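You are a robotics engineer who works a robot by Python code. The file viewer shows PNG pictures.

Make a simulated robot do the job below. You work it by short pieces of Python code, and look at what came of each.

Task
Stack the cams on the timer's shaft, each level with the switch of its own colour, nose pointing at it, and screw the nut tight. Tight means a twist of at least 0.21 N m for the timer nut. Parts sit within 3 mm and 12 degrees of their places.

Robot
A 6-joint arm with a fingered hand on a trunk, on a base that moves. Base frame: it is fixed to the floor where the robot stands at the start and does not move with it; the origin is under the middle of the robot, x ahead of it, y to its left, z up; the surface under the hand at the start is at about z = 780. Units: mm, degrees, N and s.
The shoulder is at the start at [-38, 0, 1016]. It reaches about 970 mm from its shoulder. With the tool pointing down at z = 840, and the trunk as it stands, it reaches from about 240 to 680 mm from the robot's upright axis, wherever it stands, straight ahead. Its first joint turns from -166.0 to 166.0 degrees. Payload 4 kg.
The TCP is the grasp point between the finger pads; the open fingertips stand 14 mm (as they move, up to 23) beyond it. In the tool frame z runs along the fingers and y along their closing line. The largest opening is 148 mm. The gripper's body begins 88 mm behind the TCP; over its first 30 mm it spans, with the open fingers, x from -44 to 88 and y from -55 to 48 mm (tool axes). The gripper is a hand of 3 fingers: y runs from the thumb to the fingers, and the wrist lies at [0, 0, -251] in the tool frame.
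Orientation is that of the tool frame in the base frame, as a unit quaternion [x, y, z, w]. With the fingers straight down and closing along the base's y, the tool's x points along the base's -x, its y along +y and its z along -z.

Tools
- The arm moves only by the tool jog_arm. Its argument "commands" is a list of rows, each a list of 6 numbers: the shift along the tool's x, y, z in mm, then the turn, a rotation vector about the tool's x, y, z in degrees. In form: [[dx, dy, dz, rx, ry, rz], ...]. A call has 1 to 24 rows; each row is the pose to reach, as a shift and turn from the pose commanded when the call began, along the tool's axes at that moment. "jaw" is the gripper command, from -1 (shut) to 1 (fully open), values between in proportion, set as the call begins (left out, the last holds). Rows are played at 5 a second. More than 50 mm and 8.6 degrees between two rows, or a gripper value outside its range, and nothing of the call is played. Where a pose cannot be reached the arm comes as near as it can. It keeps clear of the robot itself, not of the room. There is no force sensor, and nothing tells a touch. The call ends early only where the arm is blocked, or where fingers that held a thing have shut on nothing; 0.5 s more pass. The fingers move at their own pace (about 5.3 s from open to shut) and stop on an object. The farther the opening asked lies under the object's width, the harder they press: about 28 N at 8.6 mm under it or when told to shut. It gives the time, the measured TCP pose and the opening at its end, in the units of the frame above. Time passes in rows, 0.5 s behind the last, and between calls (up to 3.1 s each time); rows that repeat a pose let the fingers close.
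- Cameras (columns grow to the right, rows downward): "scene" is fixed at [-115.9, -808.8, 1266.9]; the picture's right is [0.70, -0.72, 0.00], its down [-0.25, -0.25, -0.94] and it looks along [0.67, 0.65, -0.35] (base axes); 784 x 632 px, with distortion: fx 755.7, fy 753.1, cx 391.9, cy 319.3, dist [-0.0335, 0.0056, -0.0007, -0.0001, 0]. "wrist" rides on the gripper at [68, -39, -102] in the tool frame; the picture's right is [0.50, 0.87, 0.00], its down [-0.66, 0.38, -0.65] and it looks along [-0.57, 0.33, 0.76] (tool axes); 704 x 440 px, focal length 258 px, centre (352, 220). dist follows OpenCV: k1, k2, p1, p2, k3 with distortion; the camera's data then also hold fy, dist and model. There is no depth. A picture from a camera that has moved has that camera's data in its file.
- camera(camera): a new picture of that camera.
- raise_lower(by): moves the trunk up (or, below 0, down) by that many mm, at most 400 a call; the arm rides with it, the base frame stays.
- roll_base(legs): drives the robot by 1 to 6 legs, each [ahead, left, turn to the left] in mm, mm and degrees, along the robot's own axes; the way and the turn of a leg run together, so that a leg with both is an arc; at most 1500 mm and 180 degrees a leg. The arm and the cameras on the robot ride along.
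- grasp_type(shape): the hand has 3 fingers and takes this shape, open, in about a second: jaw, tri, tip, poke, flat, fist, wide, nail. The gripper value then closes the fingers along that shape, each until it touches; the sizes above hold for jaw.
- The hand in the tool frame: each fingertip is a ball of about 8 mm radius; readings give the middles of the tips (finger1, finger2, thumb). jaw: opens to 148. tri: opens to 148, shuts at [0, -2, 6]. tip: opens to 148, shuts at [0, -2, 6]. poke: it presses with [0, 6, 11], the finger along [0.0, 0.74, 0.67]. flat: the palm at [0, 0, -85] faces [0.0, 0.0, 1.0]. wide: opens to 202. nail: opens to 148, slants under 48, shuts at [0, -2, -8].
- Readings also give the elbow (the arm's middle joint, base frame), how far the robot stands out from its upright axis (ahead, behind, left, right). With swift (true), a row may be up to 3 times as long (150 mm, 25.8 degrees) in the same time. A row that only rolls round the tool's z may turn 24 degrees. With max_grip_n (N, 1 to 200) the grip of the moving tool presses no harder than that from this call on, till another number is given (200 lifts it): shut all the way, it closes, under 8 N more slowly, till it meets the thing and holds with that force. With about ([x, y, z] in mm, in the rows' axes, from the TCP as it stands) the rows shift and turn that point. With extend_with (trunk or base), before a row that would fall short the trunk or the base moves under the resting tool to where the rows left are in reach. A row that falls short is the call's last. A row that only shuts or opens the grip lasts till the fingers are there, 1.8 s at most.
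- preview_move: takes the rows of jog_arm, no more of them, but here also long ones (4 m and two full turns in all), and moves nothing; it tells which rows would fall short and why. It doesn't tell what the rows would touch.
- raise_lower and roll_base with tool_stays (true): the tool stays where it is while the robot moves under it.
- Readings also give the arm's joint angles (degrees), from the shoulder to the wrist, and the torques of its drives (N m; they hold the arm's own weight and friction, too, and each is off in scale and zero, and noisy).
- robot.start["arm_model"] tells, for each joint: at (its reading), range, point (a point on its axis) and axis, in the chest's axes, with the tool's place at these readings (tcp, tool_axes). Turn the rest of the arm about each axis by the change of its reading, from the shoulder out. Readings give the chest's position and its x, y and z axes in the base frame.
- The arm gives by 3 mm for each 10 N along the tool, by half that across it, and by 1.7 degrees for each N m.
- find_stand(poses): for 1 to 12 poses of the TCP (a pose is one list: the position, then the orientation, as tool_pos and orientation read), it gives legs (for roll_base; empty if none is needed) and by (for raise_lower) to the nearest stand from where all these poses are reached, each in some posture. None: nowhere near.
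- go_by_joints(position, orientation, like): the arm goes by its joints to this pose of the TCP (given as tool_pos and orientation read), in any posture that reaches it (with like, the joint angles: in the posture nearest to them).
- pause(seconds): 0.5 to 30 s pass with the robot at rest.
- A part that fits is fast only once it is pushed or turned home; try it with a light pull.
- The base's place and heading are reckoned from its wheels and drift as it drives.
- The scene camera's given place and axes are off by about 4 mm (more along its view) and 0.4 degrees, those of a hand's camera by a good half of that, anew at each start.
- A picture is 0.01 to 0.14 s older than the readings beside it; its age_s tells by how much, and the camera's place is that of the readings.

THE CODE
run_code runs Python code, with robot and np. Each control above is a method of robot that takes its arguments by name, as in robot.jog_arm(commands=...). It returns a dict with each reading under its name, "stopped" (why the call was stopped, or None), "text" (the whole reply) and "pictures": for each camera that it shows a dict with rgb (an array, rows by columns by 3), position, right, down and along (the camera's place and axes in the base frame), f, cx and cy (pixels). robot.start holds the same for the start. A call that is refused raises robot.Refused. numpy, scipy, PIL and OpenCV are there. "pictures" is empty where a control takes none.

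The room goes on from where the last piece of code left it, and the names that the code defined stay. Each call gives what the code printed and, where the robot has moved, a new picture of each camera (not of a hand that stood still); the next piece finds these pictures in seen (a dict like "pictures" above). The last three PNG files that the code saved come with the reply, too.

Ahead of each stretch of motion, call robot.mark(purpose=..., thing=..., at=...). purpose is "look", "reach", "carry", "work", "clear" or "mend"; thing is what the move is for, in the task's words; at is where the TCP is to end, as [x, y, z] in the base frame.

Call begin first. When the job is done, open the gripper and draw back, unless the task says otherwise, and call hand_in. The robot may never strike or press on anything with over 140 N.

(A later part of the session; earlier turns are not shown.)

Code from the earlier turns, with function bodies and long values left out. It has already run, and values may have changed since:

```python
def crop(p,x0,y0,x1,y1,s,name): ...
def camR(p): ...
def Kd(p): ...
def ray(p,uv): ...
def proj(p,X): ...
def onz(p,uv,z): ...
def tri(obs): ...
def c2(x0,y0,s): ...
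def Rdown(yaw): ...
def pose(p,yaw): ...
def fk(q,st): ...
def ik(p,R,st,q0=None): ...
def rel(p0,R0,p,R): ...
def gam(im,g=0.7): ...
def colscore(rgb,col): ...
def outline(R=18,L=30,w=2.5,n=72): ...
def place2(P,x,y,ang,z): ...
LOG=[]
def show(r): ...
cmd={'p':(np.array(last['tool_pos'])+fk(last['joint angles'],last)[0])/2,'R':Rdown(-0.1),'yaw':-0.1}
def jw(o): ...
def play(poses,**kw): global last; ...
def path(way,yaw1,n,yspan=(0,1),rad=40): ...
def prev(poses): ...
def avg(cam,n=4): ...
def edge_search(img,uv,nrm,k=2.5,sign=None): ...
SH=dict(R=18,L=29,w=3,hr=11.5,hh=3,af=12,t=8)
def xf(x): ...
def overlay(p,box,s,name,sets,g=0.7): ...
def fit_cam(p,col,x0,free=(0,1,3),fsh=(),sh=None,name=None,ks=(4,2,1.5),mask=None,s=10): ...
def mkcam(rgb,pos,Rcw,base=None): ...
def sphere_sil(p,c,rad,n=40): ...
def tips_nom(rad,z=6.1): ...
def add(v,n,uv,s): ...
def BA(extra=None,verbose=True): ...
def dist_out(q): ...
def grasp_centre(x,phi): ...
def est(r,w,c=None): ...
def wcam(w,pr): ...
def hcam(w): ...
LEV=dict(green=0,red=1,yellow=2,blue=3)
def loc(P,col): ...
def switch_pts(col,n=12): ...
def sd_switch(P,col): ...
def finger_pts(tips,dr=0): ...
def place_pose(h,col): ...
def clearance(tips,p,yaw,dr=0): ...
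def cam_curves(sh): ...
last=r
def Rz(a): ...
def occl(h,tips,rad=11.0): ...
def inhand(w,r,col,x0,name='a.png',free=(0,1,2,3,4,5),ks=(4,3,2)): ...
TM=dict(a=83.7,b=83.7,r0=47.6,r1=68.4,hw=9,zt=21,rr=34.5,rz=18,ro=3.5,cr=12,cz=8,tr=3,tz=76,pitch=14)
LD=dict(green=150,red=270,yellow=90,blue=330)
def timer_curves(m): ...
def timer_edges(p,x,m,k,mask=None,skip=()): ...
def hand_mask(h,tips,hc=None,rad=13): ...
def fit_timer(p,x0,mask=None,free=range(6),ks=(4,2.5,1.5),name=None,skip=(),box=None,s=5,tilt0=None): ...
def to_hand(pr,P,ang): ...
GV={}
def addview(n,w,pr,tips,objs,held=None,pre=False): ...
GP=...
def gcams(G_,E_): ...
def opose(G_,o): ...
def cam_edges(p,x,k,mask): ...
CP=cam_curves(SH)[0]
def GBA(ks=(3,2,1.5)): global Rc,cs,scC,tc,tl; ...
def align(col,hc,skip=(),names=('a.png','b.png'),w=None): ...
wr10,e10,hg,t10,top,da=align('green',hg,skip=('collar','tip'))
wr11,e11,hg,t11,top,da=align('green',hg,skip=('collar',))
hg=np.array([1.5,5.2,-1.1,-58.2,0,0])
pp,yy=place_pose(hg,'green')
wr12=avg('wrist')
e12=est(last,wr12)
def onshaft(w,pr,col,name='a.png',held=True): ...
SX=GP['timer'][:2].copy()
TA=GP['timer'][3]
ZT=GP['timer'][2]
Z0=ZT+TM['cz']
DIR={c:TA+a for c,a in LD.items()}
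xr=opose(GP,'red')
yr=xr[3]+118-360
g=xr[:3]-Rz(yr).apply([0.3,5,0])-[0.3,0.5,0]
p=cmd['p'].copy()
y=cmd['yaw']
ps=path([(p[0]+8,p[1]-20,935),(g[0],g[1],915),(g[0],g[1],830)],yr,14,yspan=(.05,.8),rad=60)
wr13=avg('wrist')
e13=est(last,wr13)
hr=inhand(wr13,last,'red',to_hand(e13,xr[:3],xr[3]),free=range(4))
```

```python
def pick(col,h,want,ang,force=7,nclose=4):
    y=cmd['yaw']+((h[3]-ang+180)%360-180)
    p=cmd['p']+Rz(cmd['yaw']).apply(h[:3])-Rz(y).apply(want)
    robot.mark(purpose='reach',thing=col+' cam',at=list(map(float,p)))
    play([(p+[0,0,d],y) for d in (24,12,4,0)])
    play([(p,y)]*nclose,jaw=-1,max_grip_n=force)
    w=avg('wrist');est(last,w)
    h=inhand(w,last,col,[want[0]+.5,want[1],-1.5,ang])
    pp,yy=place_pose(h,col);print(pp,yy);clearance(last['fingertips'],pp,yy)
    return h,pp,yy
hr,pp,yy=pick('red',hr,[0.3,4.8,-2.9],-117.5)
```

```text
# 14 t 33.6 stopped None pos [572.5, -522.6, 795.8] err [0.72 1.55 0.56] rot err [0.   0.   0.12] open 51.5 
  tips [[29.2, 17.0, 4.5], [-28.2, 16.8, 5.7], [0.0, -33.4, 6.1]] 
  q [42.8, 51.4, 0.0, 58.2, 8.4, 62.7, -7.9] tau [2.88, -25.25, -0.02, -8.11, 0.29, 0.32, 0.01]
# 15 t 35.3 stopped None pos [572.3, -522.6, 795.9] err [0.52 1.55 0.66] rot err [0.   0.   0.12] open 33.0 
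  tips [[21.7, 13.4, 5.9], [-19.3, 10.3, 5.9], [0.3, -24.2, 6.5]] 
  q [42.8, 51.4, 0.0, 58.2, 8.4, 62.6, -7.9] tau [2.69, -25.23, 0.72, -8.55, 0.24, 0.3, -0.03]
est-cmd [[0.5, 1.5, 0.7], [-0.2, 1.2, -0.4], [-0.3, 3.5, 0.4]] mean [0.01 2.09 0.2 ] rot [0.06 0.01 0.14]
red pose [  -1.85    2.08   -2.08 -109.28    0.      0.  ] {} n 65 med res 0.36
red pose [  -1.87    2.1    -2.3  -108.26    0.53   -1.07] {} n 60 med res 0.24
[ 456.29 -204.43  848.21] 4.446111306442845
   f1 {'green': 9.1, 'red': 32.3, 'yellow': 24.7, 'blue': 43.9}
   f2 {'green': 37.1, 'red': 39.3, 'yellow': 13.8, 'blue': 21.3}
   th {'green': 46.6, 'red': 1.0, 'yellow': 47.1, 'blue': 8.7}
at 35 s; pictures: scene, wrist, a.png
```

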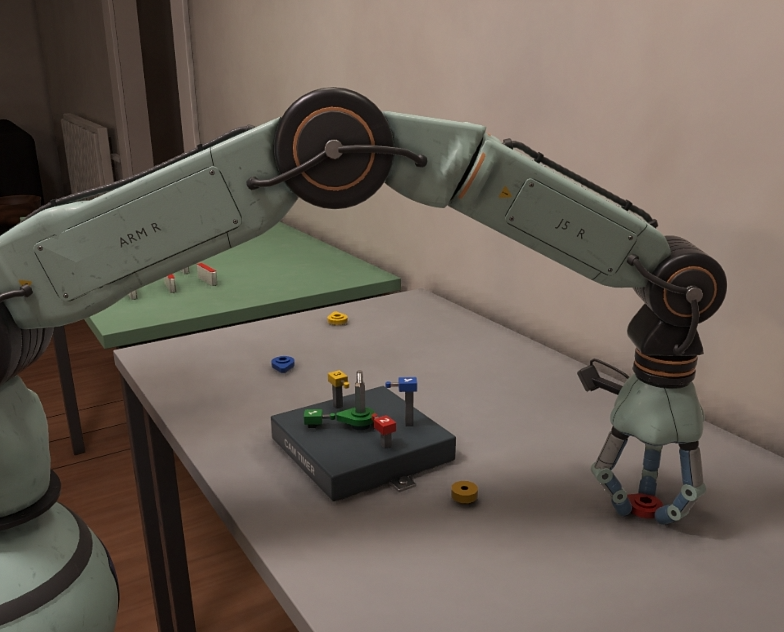

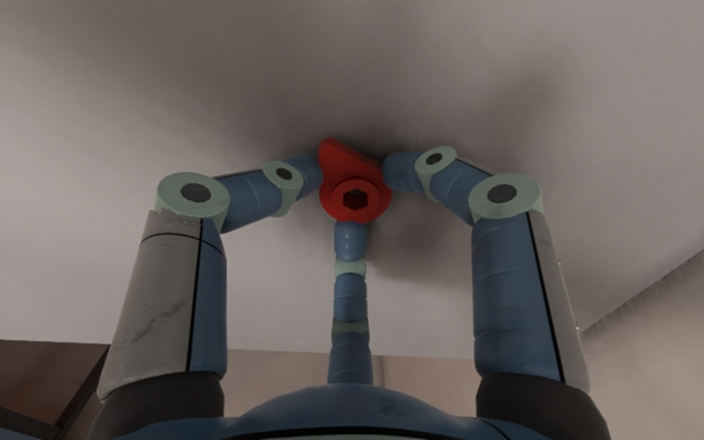

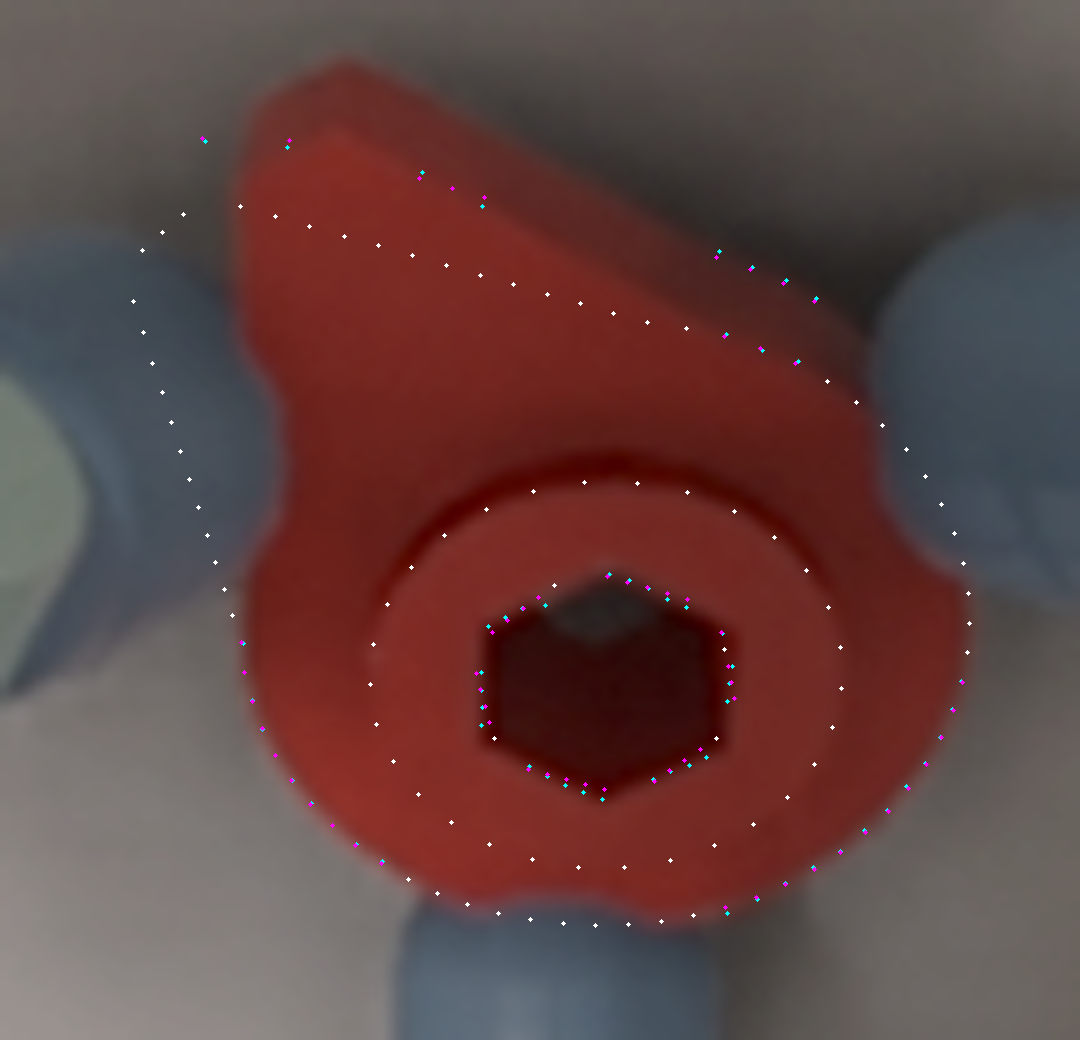

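```python
wr14=avg('wrist')
hr=inhand(wr14,last,'red',[-1.9,2.1,-2.1,-122],ks=(2.5,2,2))
pp,yy=place_pose(hr,'red');print(pp,yy);clearance(last['fingertips'],pp,yy)
```

```text
red pose [  -2.02    2.06   -1.9  -121.41    0.      0.  ] {} n 92 med res 0.1
red pose [  -1.98    2.12   -2.   -121.44   -0.22   -0.55] {} n 91 med res 0.2
[ 456.79 -203.91  847.91] 17.625515435256148
   f1 {'green': 12.0, 'red': 28.1, 'yellow': 29.2, 'blue': 42.4}
   f2 {'green': 33.5, 'red': 41.7, 'yellow': 7.6, 'blue': 26.1}
   th {'green': 48.4, 'red': 7.1, 'yellow': 45.4, 'blue': 2.2}
at 35 s; pictures: a.png
```

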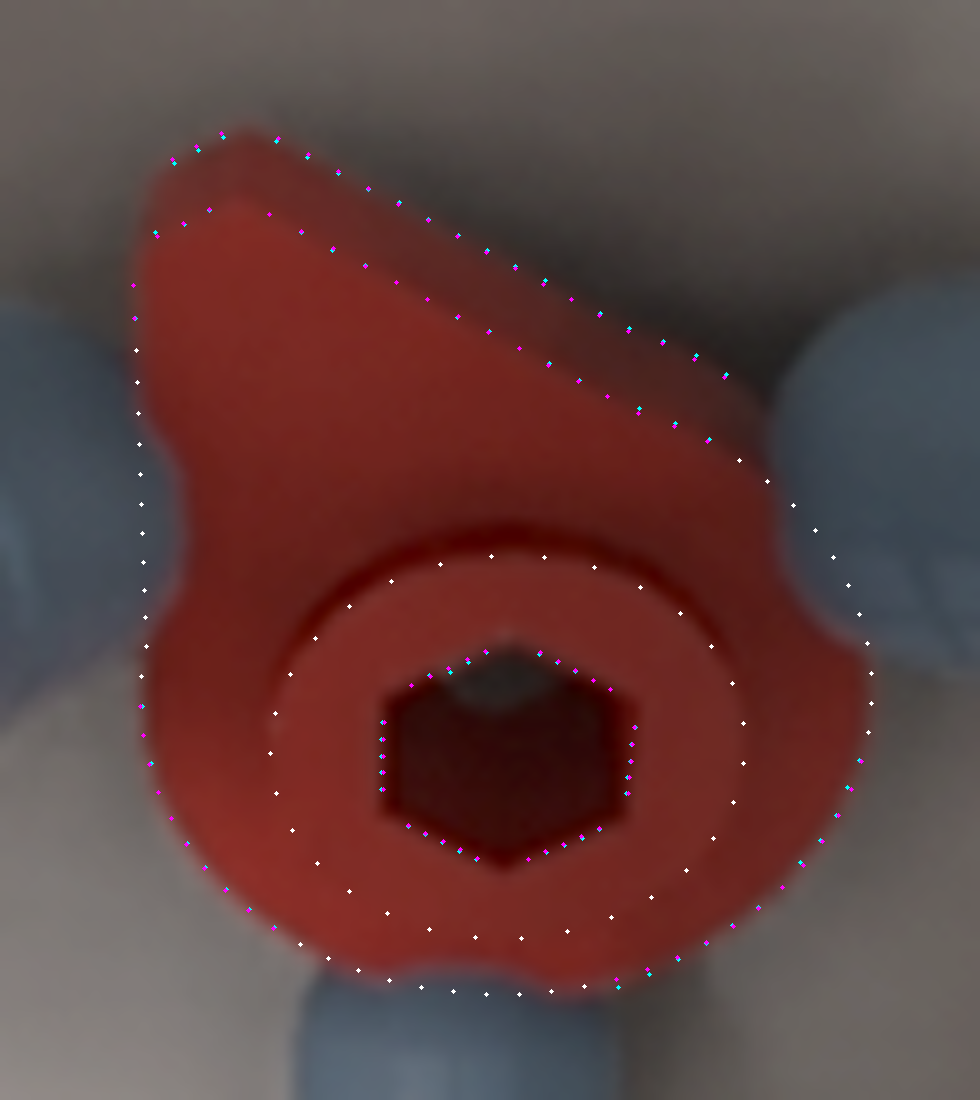

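```python
def carry(col,h,n,ztop=935):
    pp,yy=place_pose(h,col);p=cmd['p'].copy();tgt=np.array([pp[0]-.55,pp[1]-.6,ZT+76+8+14-h[2]])
    ps=path([[p[0],p[1],ztop-20],(tgt[0],tgt[1],ztop),tgt],yy,n,yspan=(.03,.97),rad=50)
    robot.mark(purpose='carry',thing=col+' cam',at=list(map(float,pp)))
    play(ps)
carry('red',hr,22)
wr15,e15,hr,t15,top,da=align('red',hr,skip=('collar','tip'))
crop(gam(avg('scene')['rgb']),300,310,425,430,8,'c.png')
```

```text
max step 22.7 7.7
# 16 t 40.2 stopped None pos [457.2, -202.3, 909.0] err [ 0.96  2.21 -2.24] rot err [-0.13  0.1   0.09] open 32.8 
  tips [[22.8, 13.3, 6.2], [-19.2, 11.5, 5.5], [-0.7, -24.0, 4.9]] 
  q [19.6, 3.1, 0.0, 120.2, 4.8, 46.5, -130.4] tau [0.45, -13.64, 0.03, -7.83, 0.28, 0.3, 0.0]
est-cmd [[1.0, 2.2, -2.2], [1.0, 2.1, -2.4], [0.9, 1.1, -1.0]] mean [ 0.97  1.79 -1.89] rot [-0.15  0.13  0.11]
red pose [  -2.29    2.37   -1.86 -120.47    0.      0.  ] {} n 89 med res 0.19
red pose [  -2.3     2.42   -1.83 -120.89   -0.89    0.07] {} n 85 med res 0.12
pred [ -2.45   1.3  -98.12 -31.55   0.11  -0.17]
timer pose [ -2.41   2.3  -97.81 -31.53   0.11  -0.17] n 104 med 0.18
timer pose [ -2.41   2.3  -97.83 -31.56   0.1   -0.04] n 102 med 0.08
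HOLE rel shaft: top [0.09 0.34] bottom [0.14 0.1 ] cam bottom over timer top 82.0 over seat 61.06 angle err 0.67 tilt [-0.19  0.98]
at 40 s; pictures: scene, wrist, a.png, b.png, c.png
```

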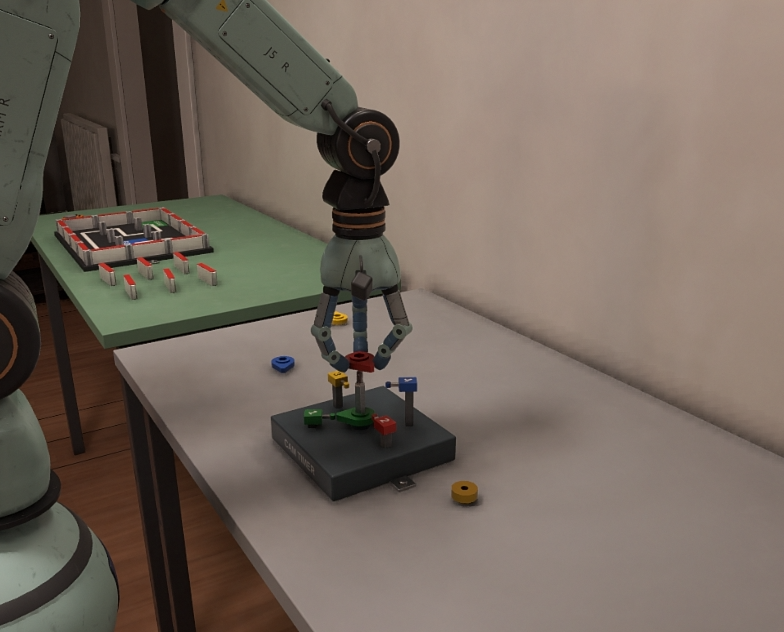

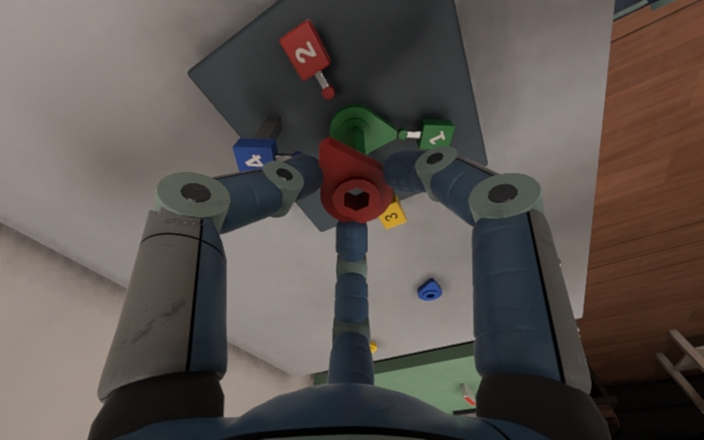

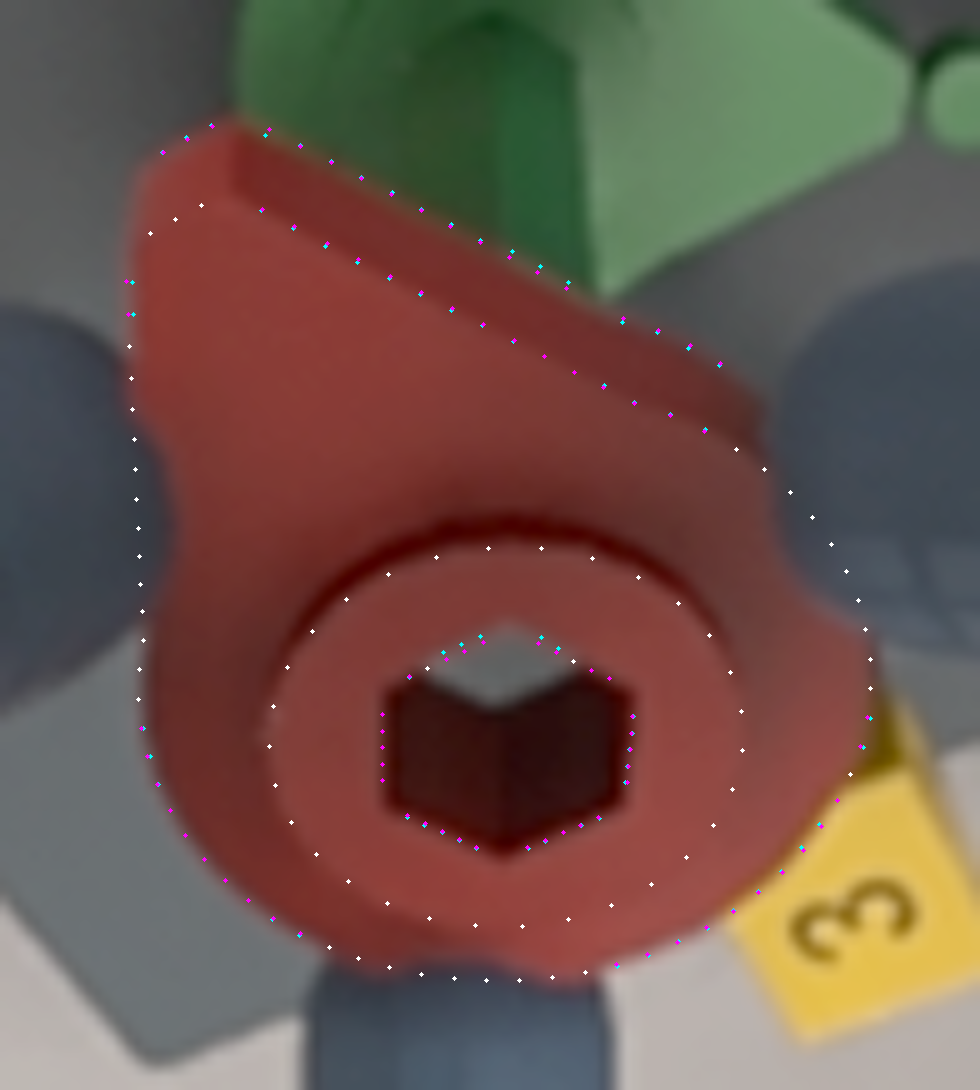

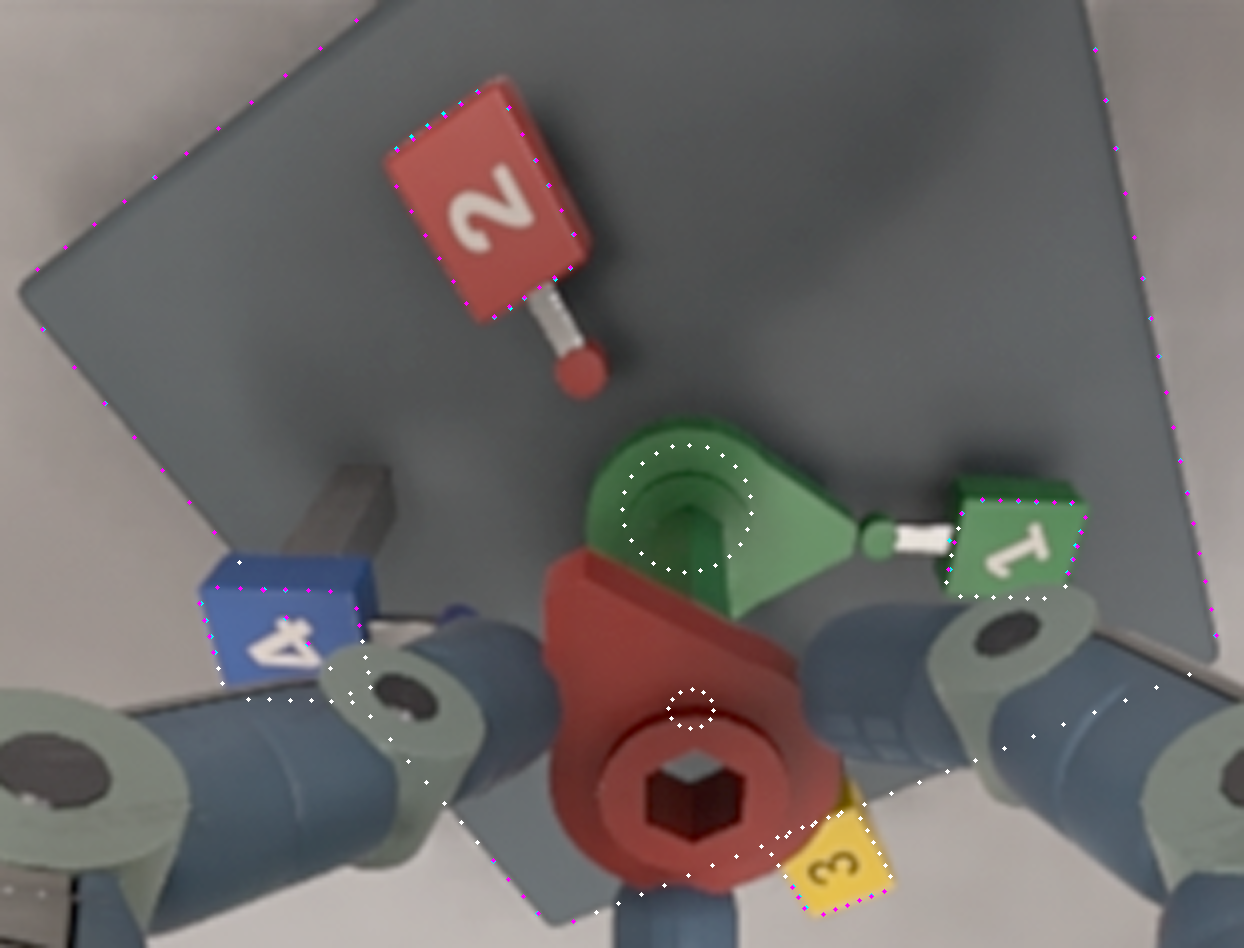

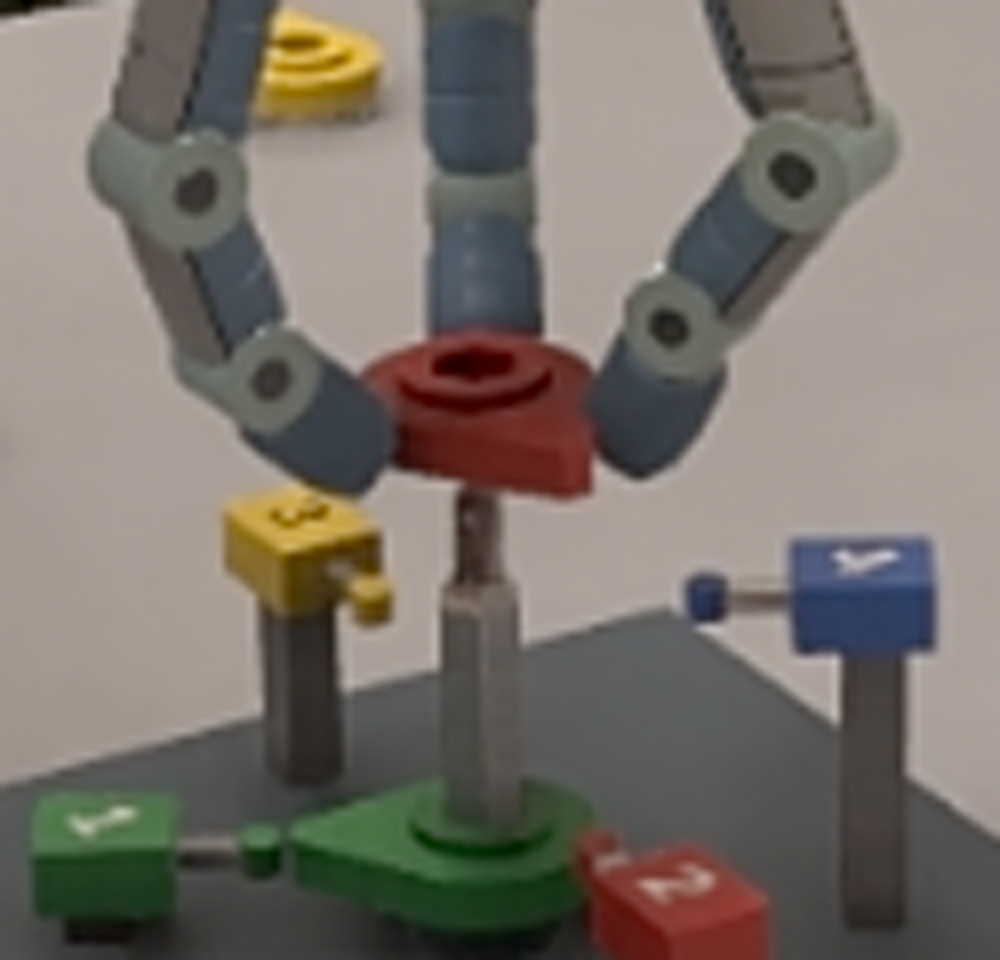

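```python
def slip(w0_,w1_,col):
    a,b=[colscore(w['rgb'],col)[150:232,312:400]>0.12 for w in (w0_,w1_)]
    a[35:,28:62]=False;b[35:,28:62]=False
    return (a^b).sum()/a.sum()
def lower(col,w,h,top,da,zcmd_seat):
    p=cmd['p']-[top[0],top[1],0];y=cmd['yaw']-da
    zhex=zcmd_seat+(53-TM['cz']-TM['pitch']*LEV[col])
    play([([p[0],p[1],zhex+d],y) for d in (26,20,14,9,6,3,0)])
    w1=avg('wrist',2);e=est(last,w1);s=slip(w,w1,col);print('change',s)
    if s>.08 or e[0][2]-cmd['p'][2]>1.5: print('STOP');return False
    n=max(2,int(np.ceil((zhex-zcmd_seat)/7)))
    play([([p[0],p[1],zcmd_seat+(zhex-zcmd_seat)*(1-f)**1.4],y) for f in np.linspace(0,1,n+1)[1:]])
    return True
ok=lower('red',wr15,hr,[0,0.1],0.8,Z0+2*TM['pitch']-hr[2]-0.6)
wr16=avg('wrist');e16=est(last,wr16);onshaft(wr16,e16,'red')
crop(gam(avg('scene')['rgb']),295,335,430,455,8,'c.png')
```

```text
# 17 t 41.9 stopped None pos [456.5, -202.1, 878.7] err [ 0.26  2.51 -0.9 ] rot err [-0.24  0.08  0.08] open 33.5 
  tips [[22.4, 13.0, 6.5], [-20.0, 12.1, 6.5], [-0.7, -24.0, 4.9]] 
  q [19.5, 6.1, 0.0, 122.2, 5.3, 41.5, -130.1] tau [0.42, -13.13, 0.53, -6.56, 0.08, 0.25, 0.15]
est-cmd [[0.3, 2.5, -0.9], [-0.3, 1.6, -1.0], [-1.5, 0.4, -0.9]] mean [-0.49  1.51 -0.94] rot [-0.14  0.07  0.07]
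change 0.08328015315890236
STOP
est-cmd [[0.3, 2.5, -0.9], [-0.3, 1.6, -1.0], [-1.5, 0.4, -0.9]] mean [-0.49  1.51 -0.94] rot [-0.14  0.07  0.07]
timer pose [ -1.36   2.62 -67.21 -30.71   0.11  -0.11] n 113 med 0.19
seat in hand [ -1.42   2.56 -32.27 239.29   0.11  -0.11]
at 42 s; pictures: scene, wrist, a.png, c.png
```

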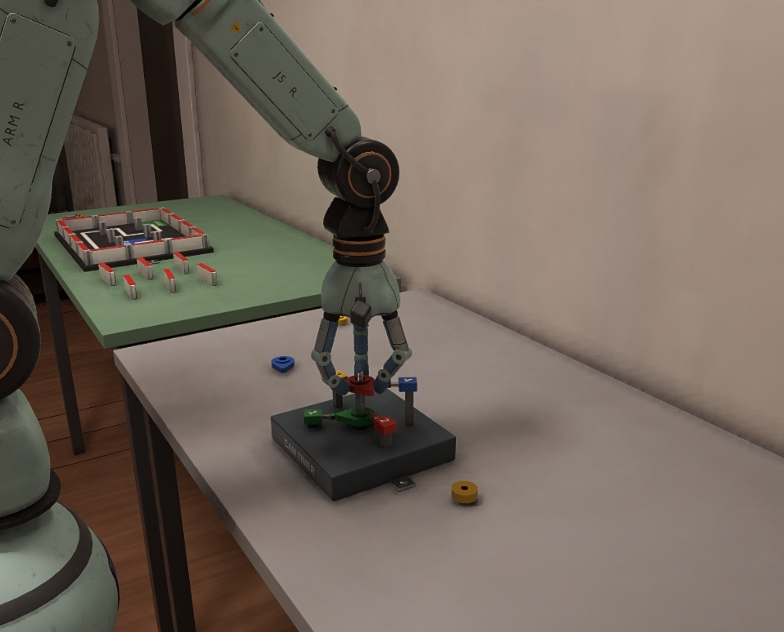

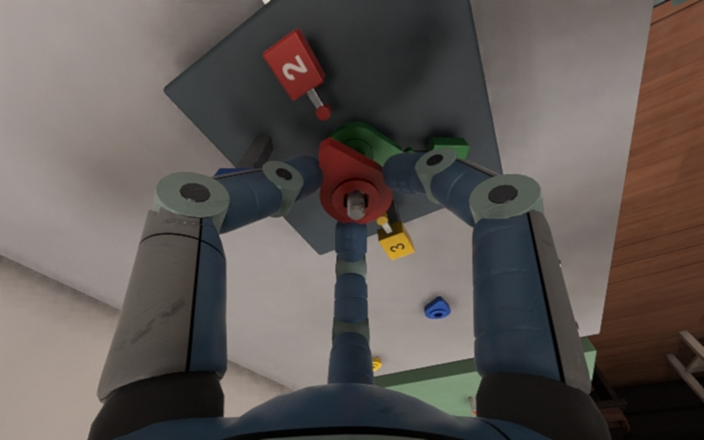

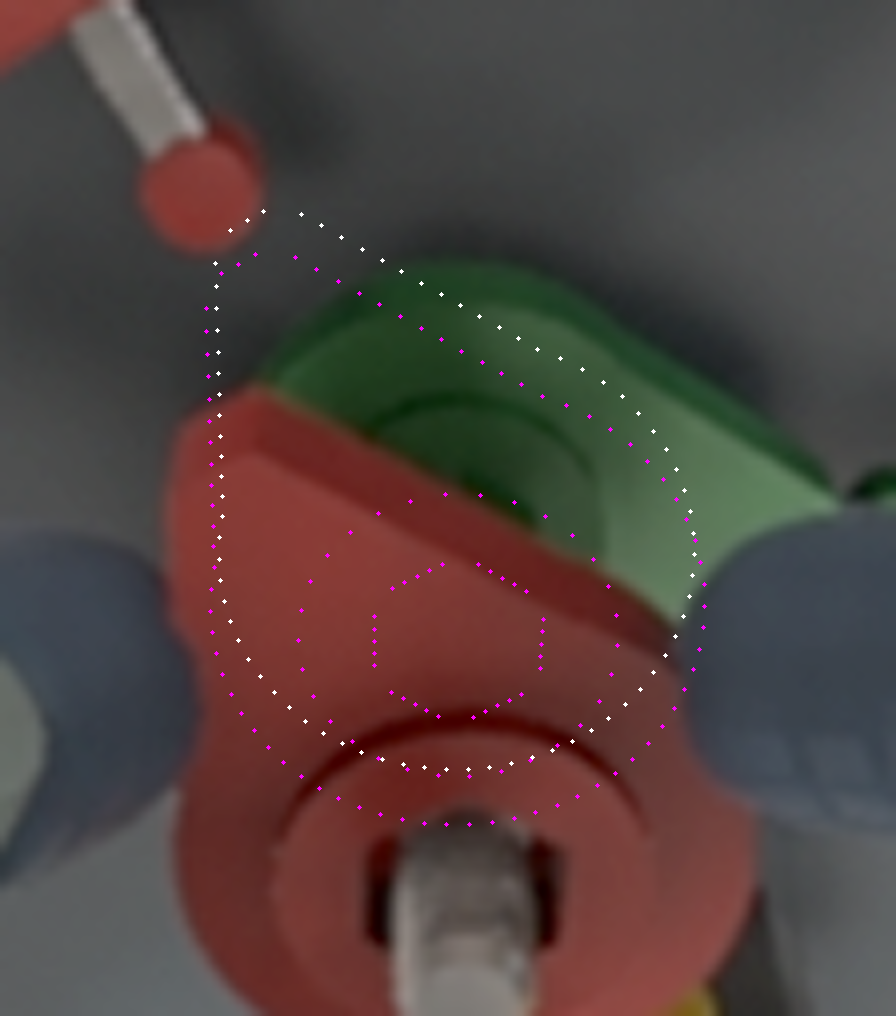

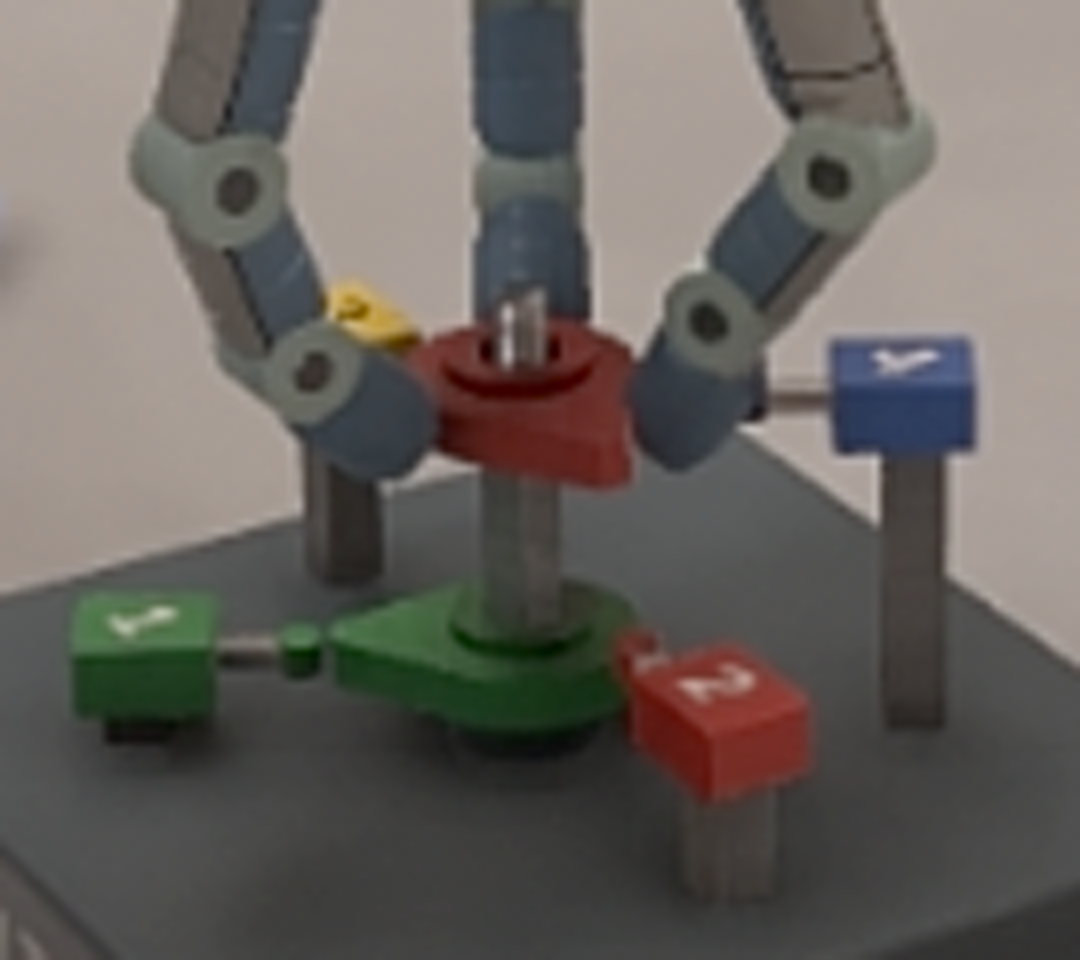

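```python
p=cmd['p']+[0.5,0.4,0];y=cmd['yaw']
r=play([(p+[0,0,-d],y) for d in (5,13,21,27,30.5,32)])
wr17=avg('wrist');e17=est(last,wr17);onshaft(wr17,e17,'red')
crop(gam(avg('scene')['rgb']),295,335,430,455,8,'c.png')
```

```text
# 18 t 43.3 stopped None pos [456.5, -202.4, 848.2] err [-0.24  1.81  0.6 ] rot err [-0.24  0.08  0.08] open 33.5 
  tips [[22.4, 13.0, 6.5], [-19.0, 12.0, 6.3], [-0.5, -23.7, 4.7]] 
  q [19.2, 9.7, 0.0, 123.5, 5.8, 36.6, -130.4] tau [0.13, -12.98, 0.12, -6.18, 0.18, 0.16, -0.06]
est-cmd [[-0.2, 1.8, 0.6], [-0.2, 1.0, 0.2], [0.3, 0.6, 0.1]] mean [-0.04  1.14  0.3 ] rot [-0.15  0.1   0.07]
timer pose [ -1.87   2.37 -36.76 -30.61   0.12  -0.14] n 106 med 0.18
seat in hand [ -1.95   2.3   -1.82 239.39   0.12  -0.14]
at 43 s; pictures: scene, wrist, a.png, c.png
```

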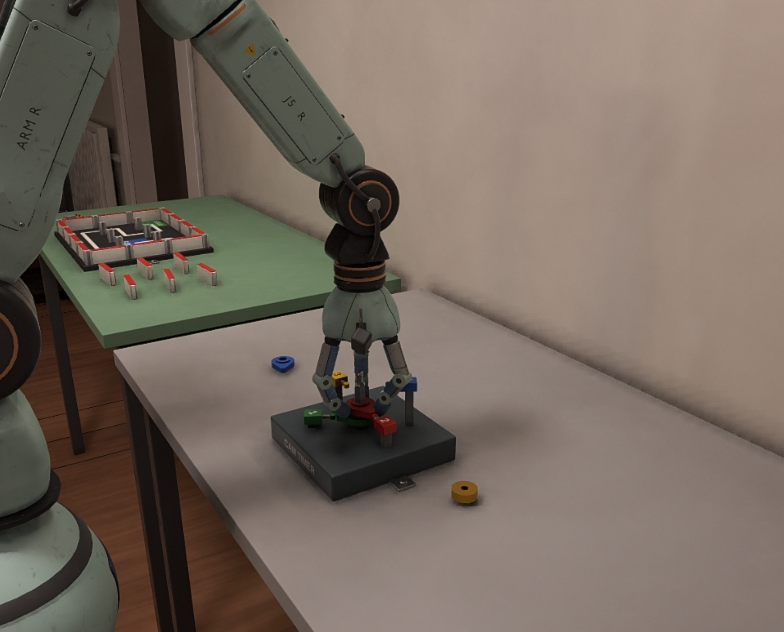

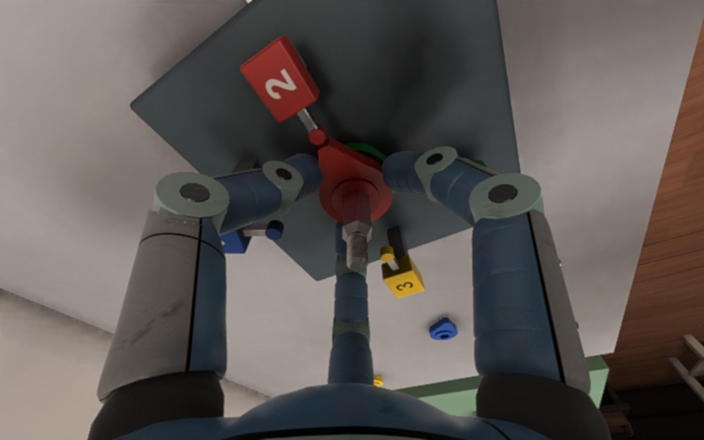

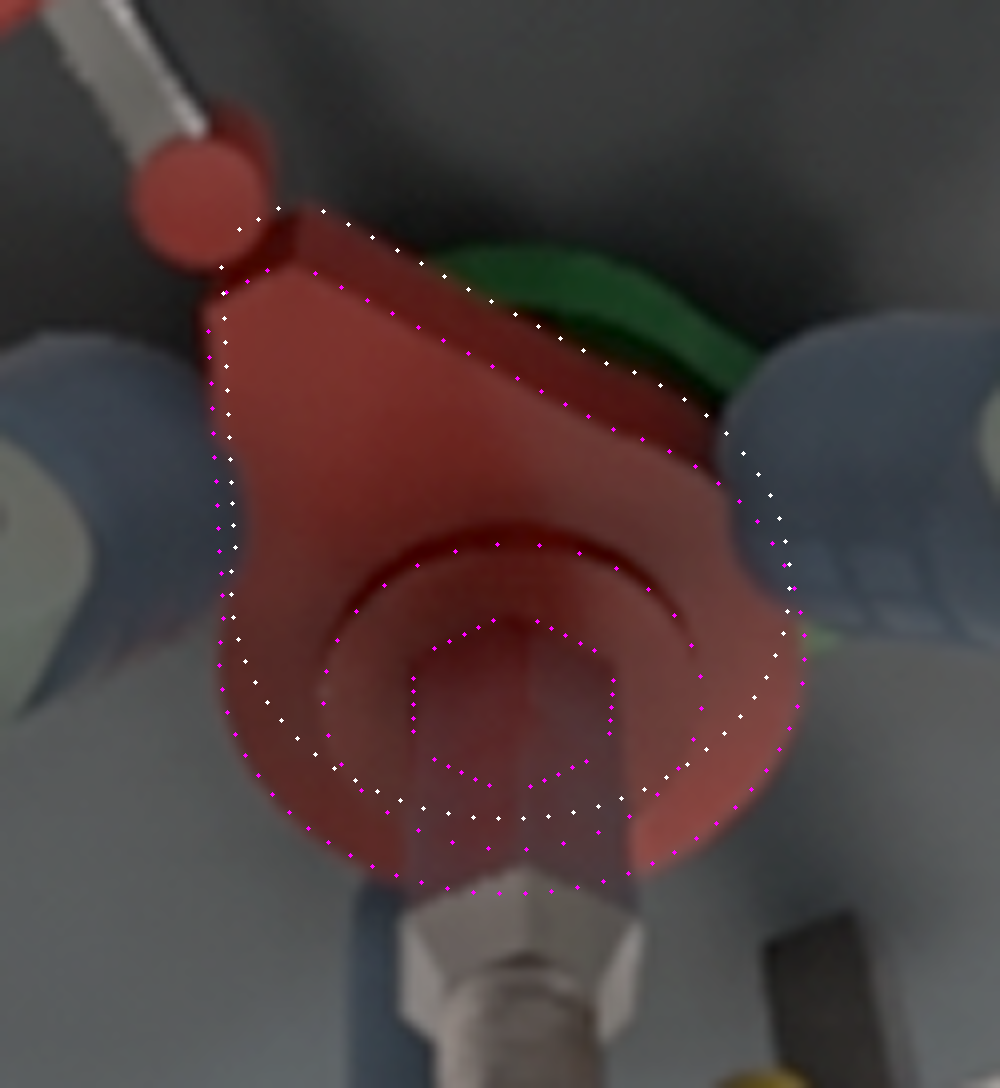

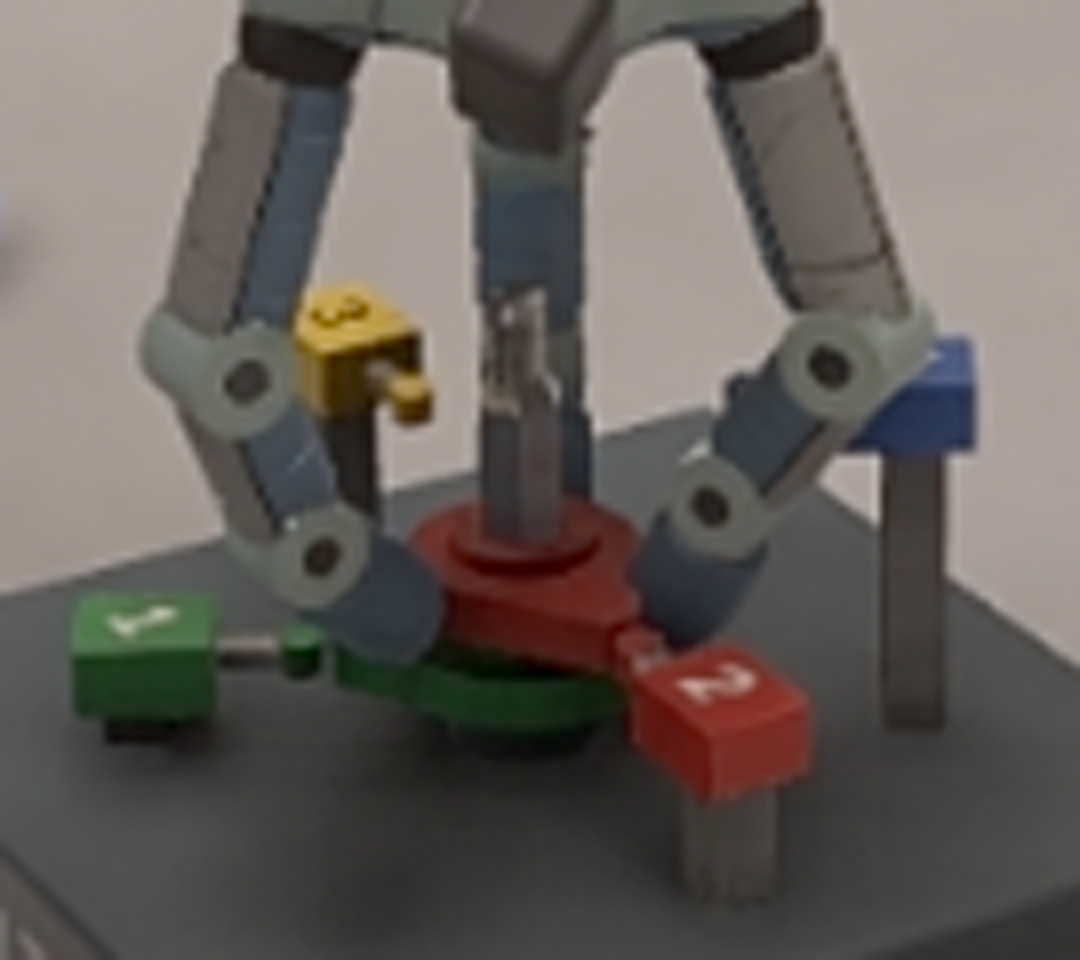

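```python
def release(col,dyaw=0,op=50,ztop=915):
    p=cmd['p'].copy();y=cmd['yaw'];H_=ztop-p[2]
    robot.mark(purpose='clear',thing=col+' cam',at=[float(p[0]),float(p[1]),ztop])
    play([(p,y),(p+[0,0,5],y+dyaw*.3),(p+[0,0,.28*H_],y+dyaw*.8),(p+[0,0,.6*H_],y+dyaw),(p+[0,0,H_],y+dyaw)],jaw=jw(op))
release('red',-3)
p=cmd['p'].copy();xy_=opose(GP,'yellow');yr=xy_[3]-90;g=xy_[:3]-Rz(yr).apply([0,.5,0])-[0.1,1.3,0]
ps=path([(p[0]+15,p[1]+18,935),(g[0],g[1],905),(g[0],g[1],830)],yr,16,yspan=(.05,.8),rad=60)
robot.mark(purpose='reach',thing='yellow cam',at=[float(g[0]),float(g[1]),795])
r=play(ps)
wr18=avg('wrist');e18=est(last,wr18)
hy=inhand(wr18,last,'yellow',to_hand(e18,xy_[:3],xy_[3]),free=range(4),ks=(3,2,2));print(np.array(to_hand(e18,xy_[:3],xy_[3])))
crop(gam(avg('scene')['rgb']),295,355,430,455,8,'c.png')
```

```text
# 19 t 45.5 stopped None pos [456.9, -203.3, 914.4] err [ 0.16  0.91 -0.6 ] rot err [-0.11 -0.01  0.18] open 51.3 
  tips [[28.7, 17.2, 6.8], [-29.0, 17.3, 5.6], [0.2, -33.8, 6.0]] 
  q [19.8, 2.5, 0.0, 119.9, 4.8, 47.3, -126.7] tau [0.26, -12.88, 0.35, -7.33, 0.28, 0.26, -0.08]
max step 36.5 4.4
# 20 t 49.2 stopped None pos [734.9, 153.9, 830.7] err [-0.51  0.65  0.7 ] rot err [ 0.14  0.08 -0.15] open 51.3 
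  tips [[28.7, 17.2, 6.8], [-29.0, 17.3, 5.6], [0.2, -33.8, 6.0]] 
  q [-20.1, 54.8, 0.0, 40.8, -3.7, 74.1, -36.0] tau [-2.14, -27.56, 0.33, -8.45, 0.15, 0.26, 0.13]
est-cmd [[-0.5, 0.7, 0.7], [-0.1, 1.4, -0.7], [-1.6, 1.3, -0.1]] mean [-0.72  1.13 -0.02] rot [ 0.2   0.13 -0.09]
yellow pose [  1.11   0.37 -35.52  90.69   0.     0.  ] {} n 105 med res 0.1
yellow pose [  1.11   0.36 -35.51  90.73   0.     0.  ] {} n 104 med res 0.1
[  0.74   1.03 -37.57  90.09]
at 49 s; pictures: scene, wrist, a.png, c.png
```

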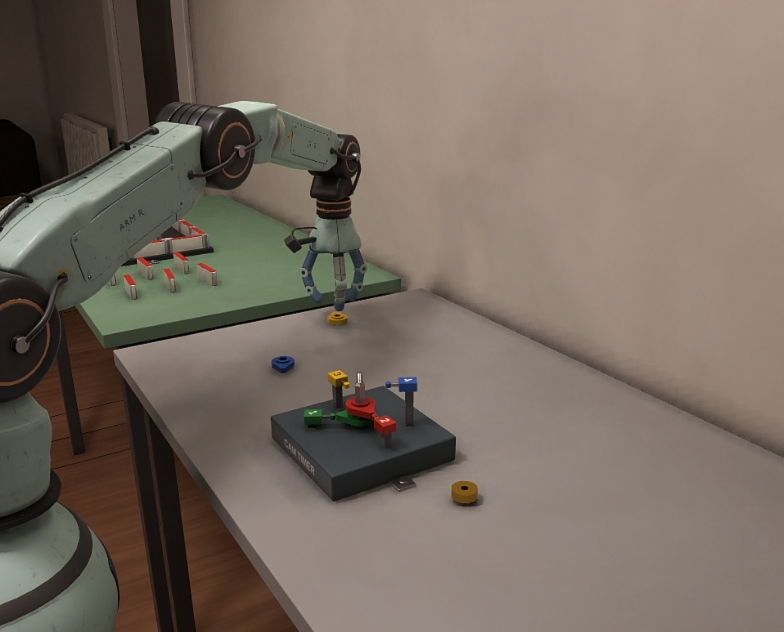

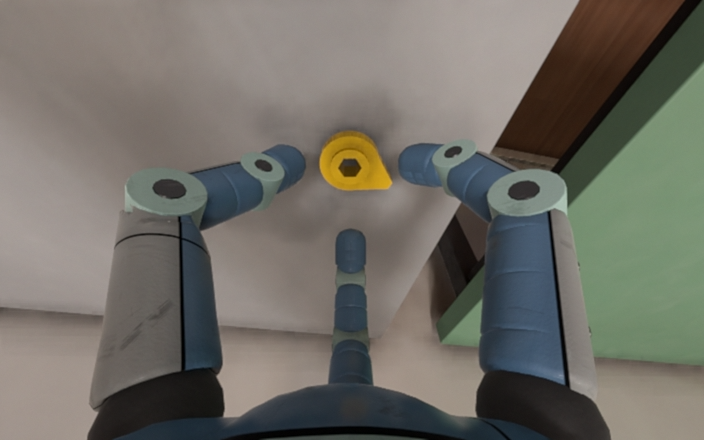

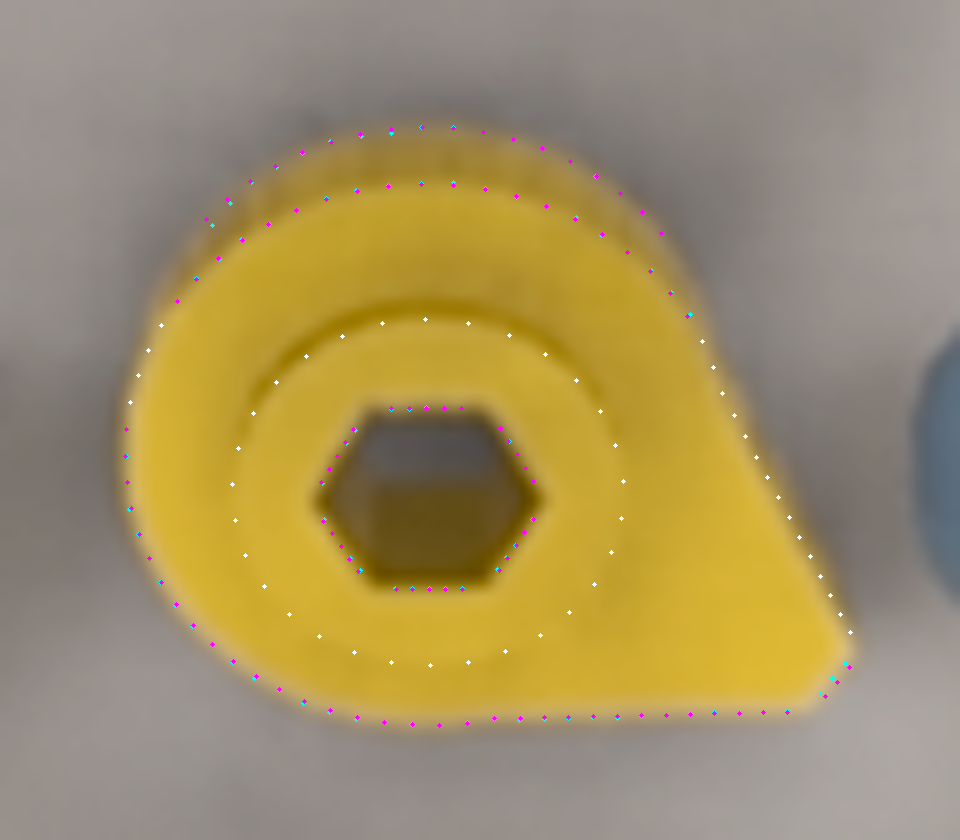

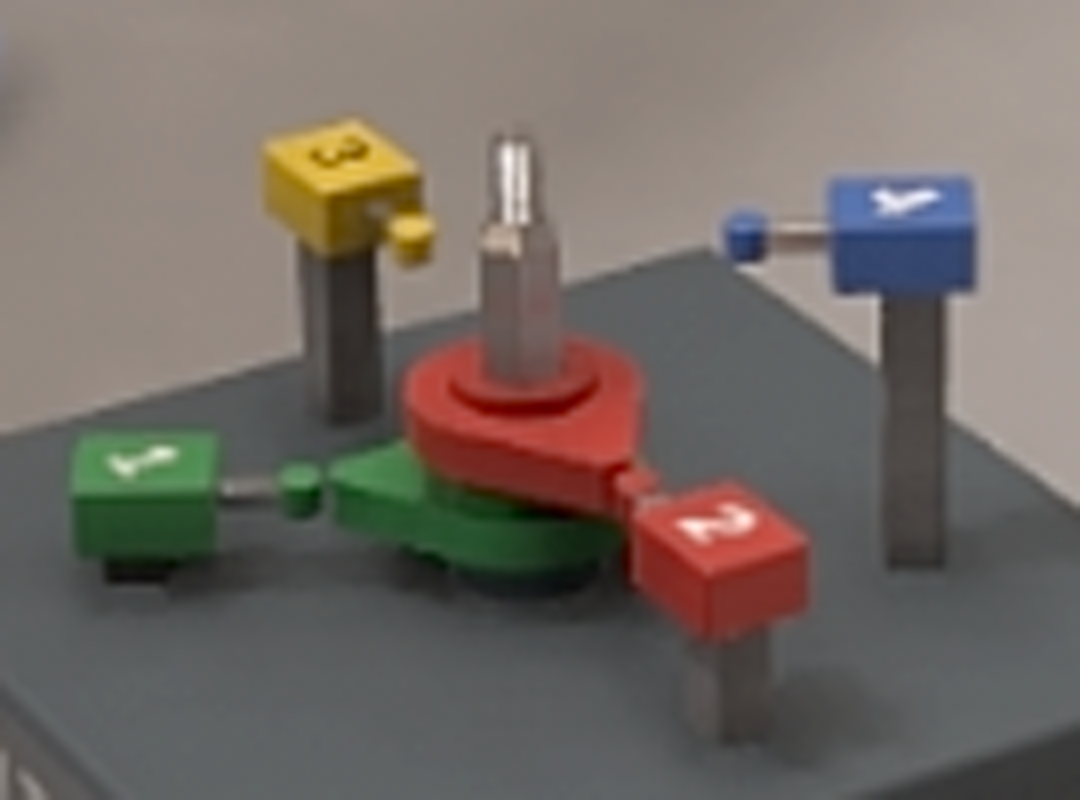

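```python
SH0=dict(SH)
h=hcam(wr18);x0=onz(h,proj(h,hy[:3])[0],-37.5)
hy,shy=fit_cam(h,'yellow',[*x0,hy[3]],fsh=('R','L','w','af'),ks=(2,1.5))
SH=dict(SH0);SH.update({k:SH0[k]+(shy[k]-SH0[k])*.8 for k in ('R','L','w','af')})
def multi(w,r,col,x0,name='a.png'):
    import io,contextlib
    h=hcam(w);m=occl(h,r['fingertips']);best=None
    for dx in (-2,0,2):
        for dy in (-2,0,2):
            for da_ in (-4,3):
                with contextlib.redirect_stdout(io.StringIO()):
                    x=fit_cam(h,col,[x0[0]+dx,x0[1]+dy,x0[2],x0[3]+da_],mask=m,ks=(3,2))[0]
                e,n,use,uv=cam_edges(h,x,1.5,m);s=(np.abs(((uv-e)*n).sum(1))[use]<.6).sum()
                if best is None or s>best[0]: best=(s,x)
    return inhand(w,r,col,best[1][:4],name=name,ks=(2,1.5))
def pick(col,h,want,ang,force=7,nclose=4):
    y=cmd['yaw']+((h[3]-ang+180)%360-180)
    p=cmd['p']+Rz(cmd['yaw']).apply(h[:3])-Rz(y).apply(want)
    robot.mark(purpose='reach',thing=col+' cam',at=list(map(float,p)))
    play([(p+[0,0,d],y) for d in (24,12,4,0)])
    play([(p,y)]*nclose,jaw=-1,max_grip_n=force)
    w=avg('wrist');est(last,w)
    h=multi(w,last,col,[want[0],want[1],-1.8,ang])
    pp,yy=place_pose(h,col);print(pp,yy);clearance(last['fingertips'],pp,yy)
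    return h,pp,yy
hy,pp,yy=pick('yellow',hy,[0,0.3,-2.8],90,nclose=5)
```

```text
yellow pose [  2.08   0.94 -37.5   90.07   0.     0.  ] {'R': 18.34, 'L': 29.79, 'w': 2.5, 'af': 12.15} n 104 med res 0.08
# 21 t 50.3 stopped None pos [737.5, 154.4, 796.0] err [0.   1.76 0.7 ] rot err [ 0.14  0.08 -0.21] open 51.3 
  tips [[28.7, 17.2, 6.8], [-29.0, 17.3, 5.6], [0.2, -33.8, 6.0]] 
  q [-19.7, 57.5, 0.0, 41.0, -3.7, 71.2, -36.1] tau [-2.35, -26.77, 0.3, -8.47, 0.2, 0.31, 0.03]
# 22 t 52.4 stopped None pos [737.4, 154.5, 796.2] err [-0.1   1.86  0.9 ] rot err [ 0.14  0.08 -0.21] open 32.8 
  tips [[21.5, 12.2, 6.5], [-20.3, 11.0, 6.7], [0.1, -24.0, 6.0]] 
  q [-19.8, 57.4, 0.0, 41.1, -3.7, 71.2, -36.1] tau [-2.3, -26.19, 0.36, -9.31, 0.32, 0.37, 0.02]
est-cmd [[-0.1, 1.9, 0.9], [-0.2, 1.3, 0.3], [-0.4, 0.8, 0.9]] mean [-0.22  1.32  0.7 ] rot [ 0.21  0.09 -0.14]
yellow pose [-0.95  0.08 -2.27 89.88  0.    0.  ] {} n 87 med res 0.1
yellow pose [-0.79  0.15 -2.56 90.4   0.54 -0.32] {} n 89 med res 0.09
[ 454.99 -202.83  862.47] -14.208381450982529
   f1 {'green': 19.7, 'red': 40.4, 'yellow': 17.7, 'blue': 45.8}
   f2 {'green': 46.3, 'red': 39.2, 'yellow': 19.1, 'blue': 16.6}
   th {'green': 46.5, 'red': 6.9, 'yellow': 46.0, 'blue': 17.5}
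at 52 s; pictures: scene, wrist, a.png
```

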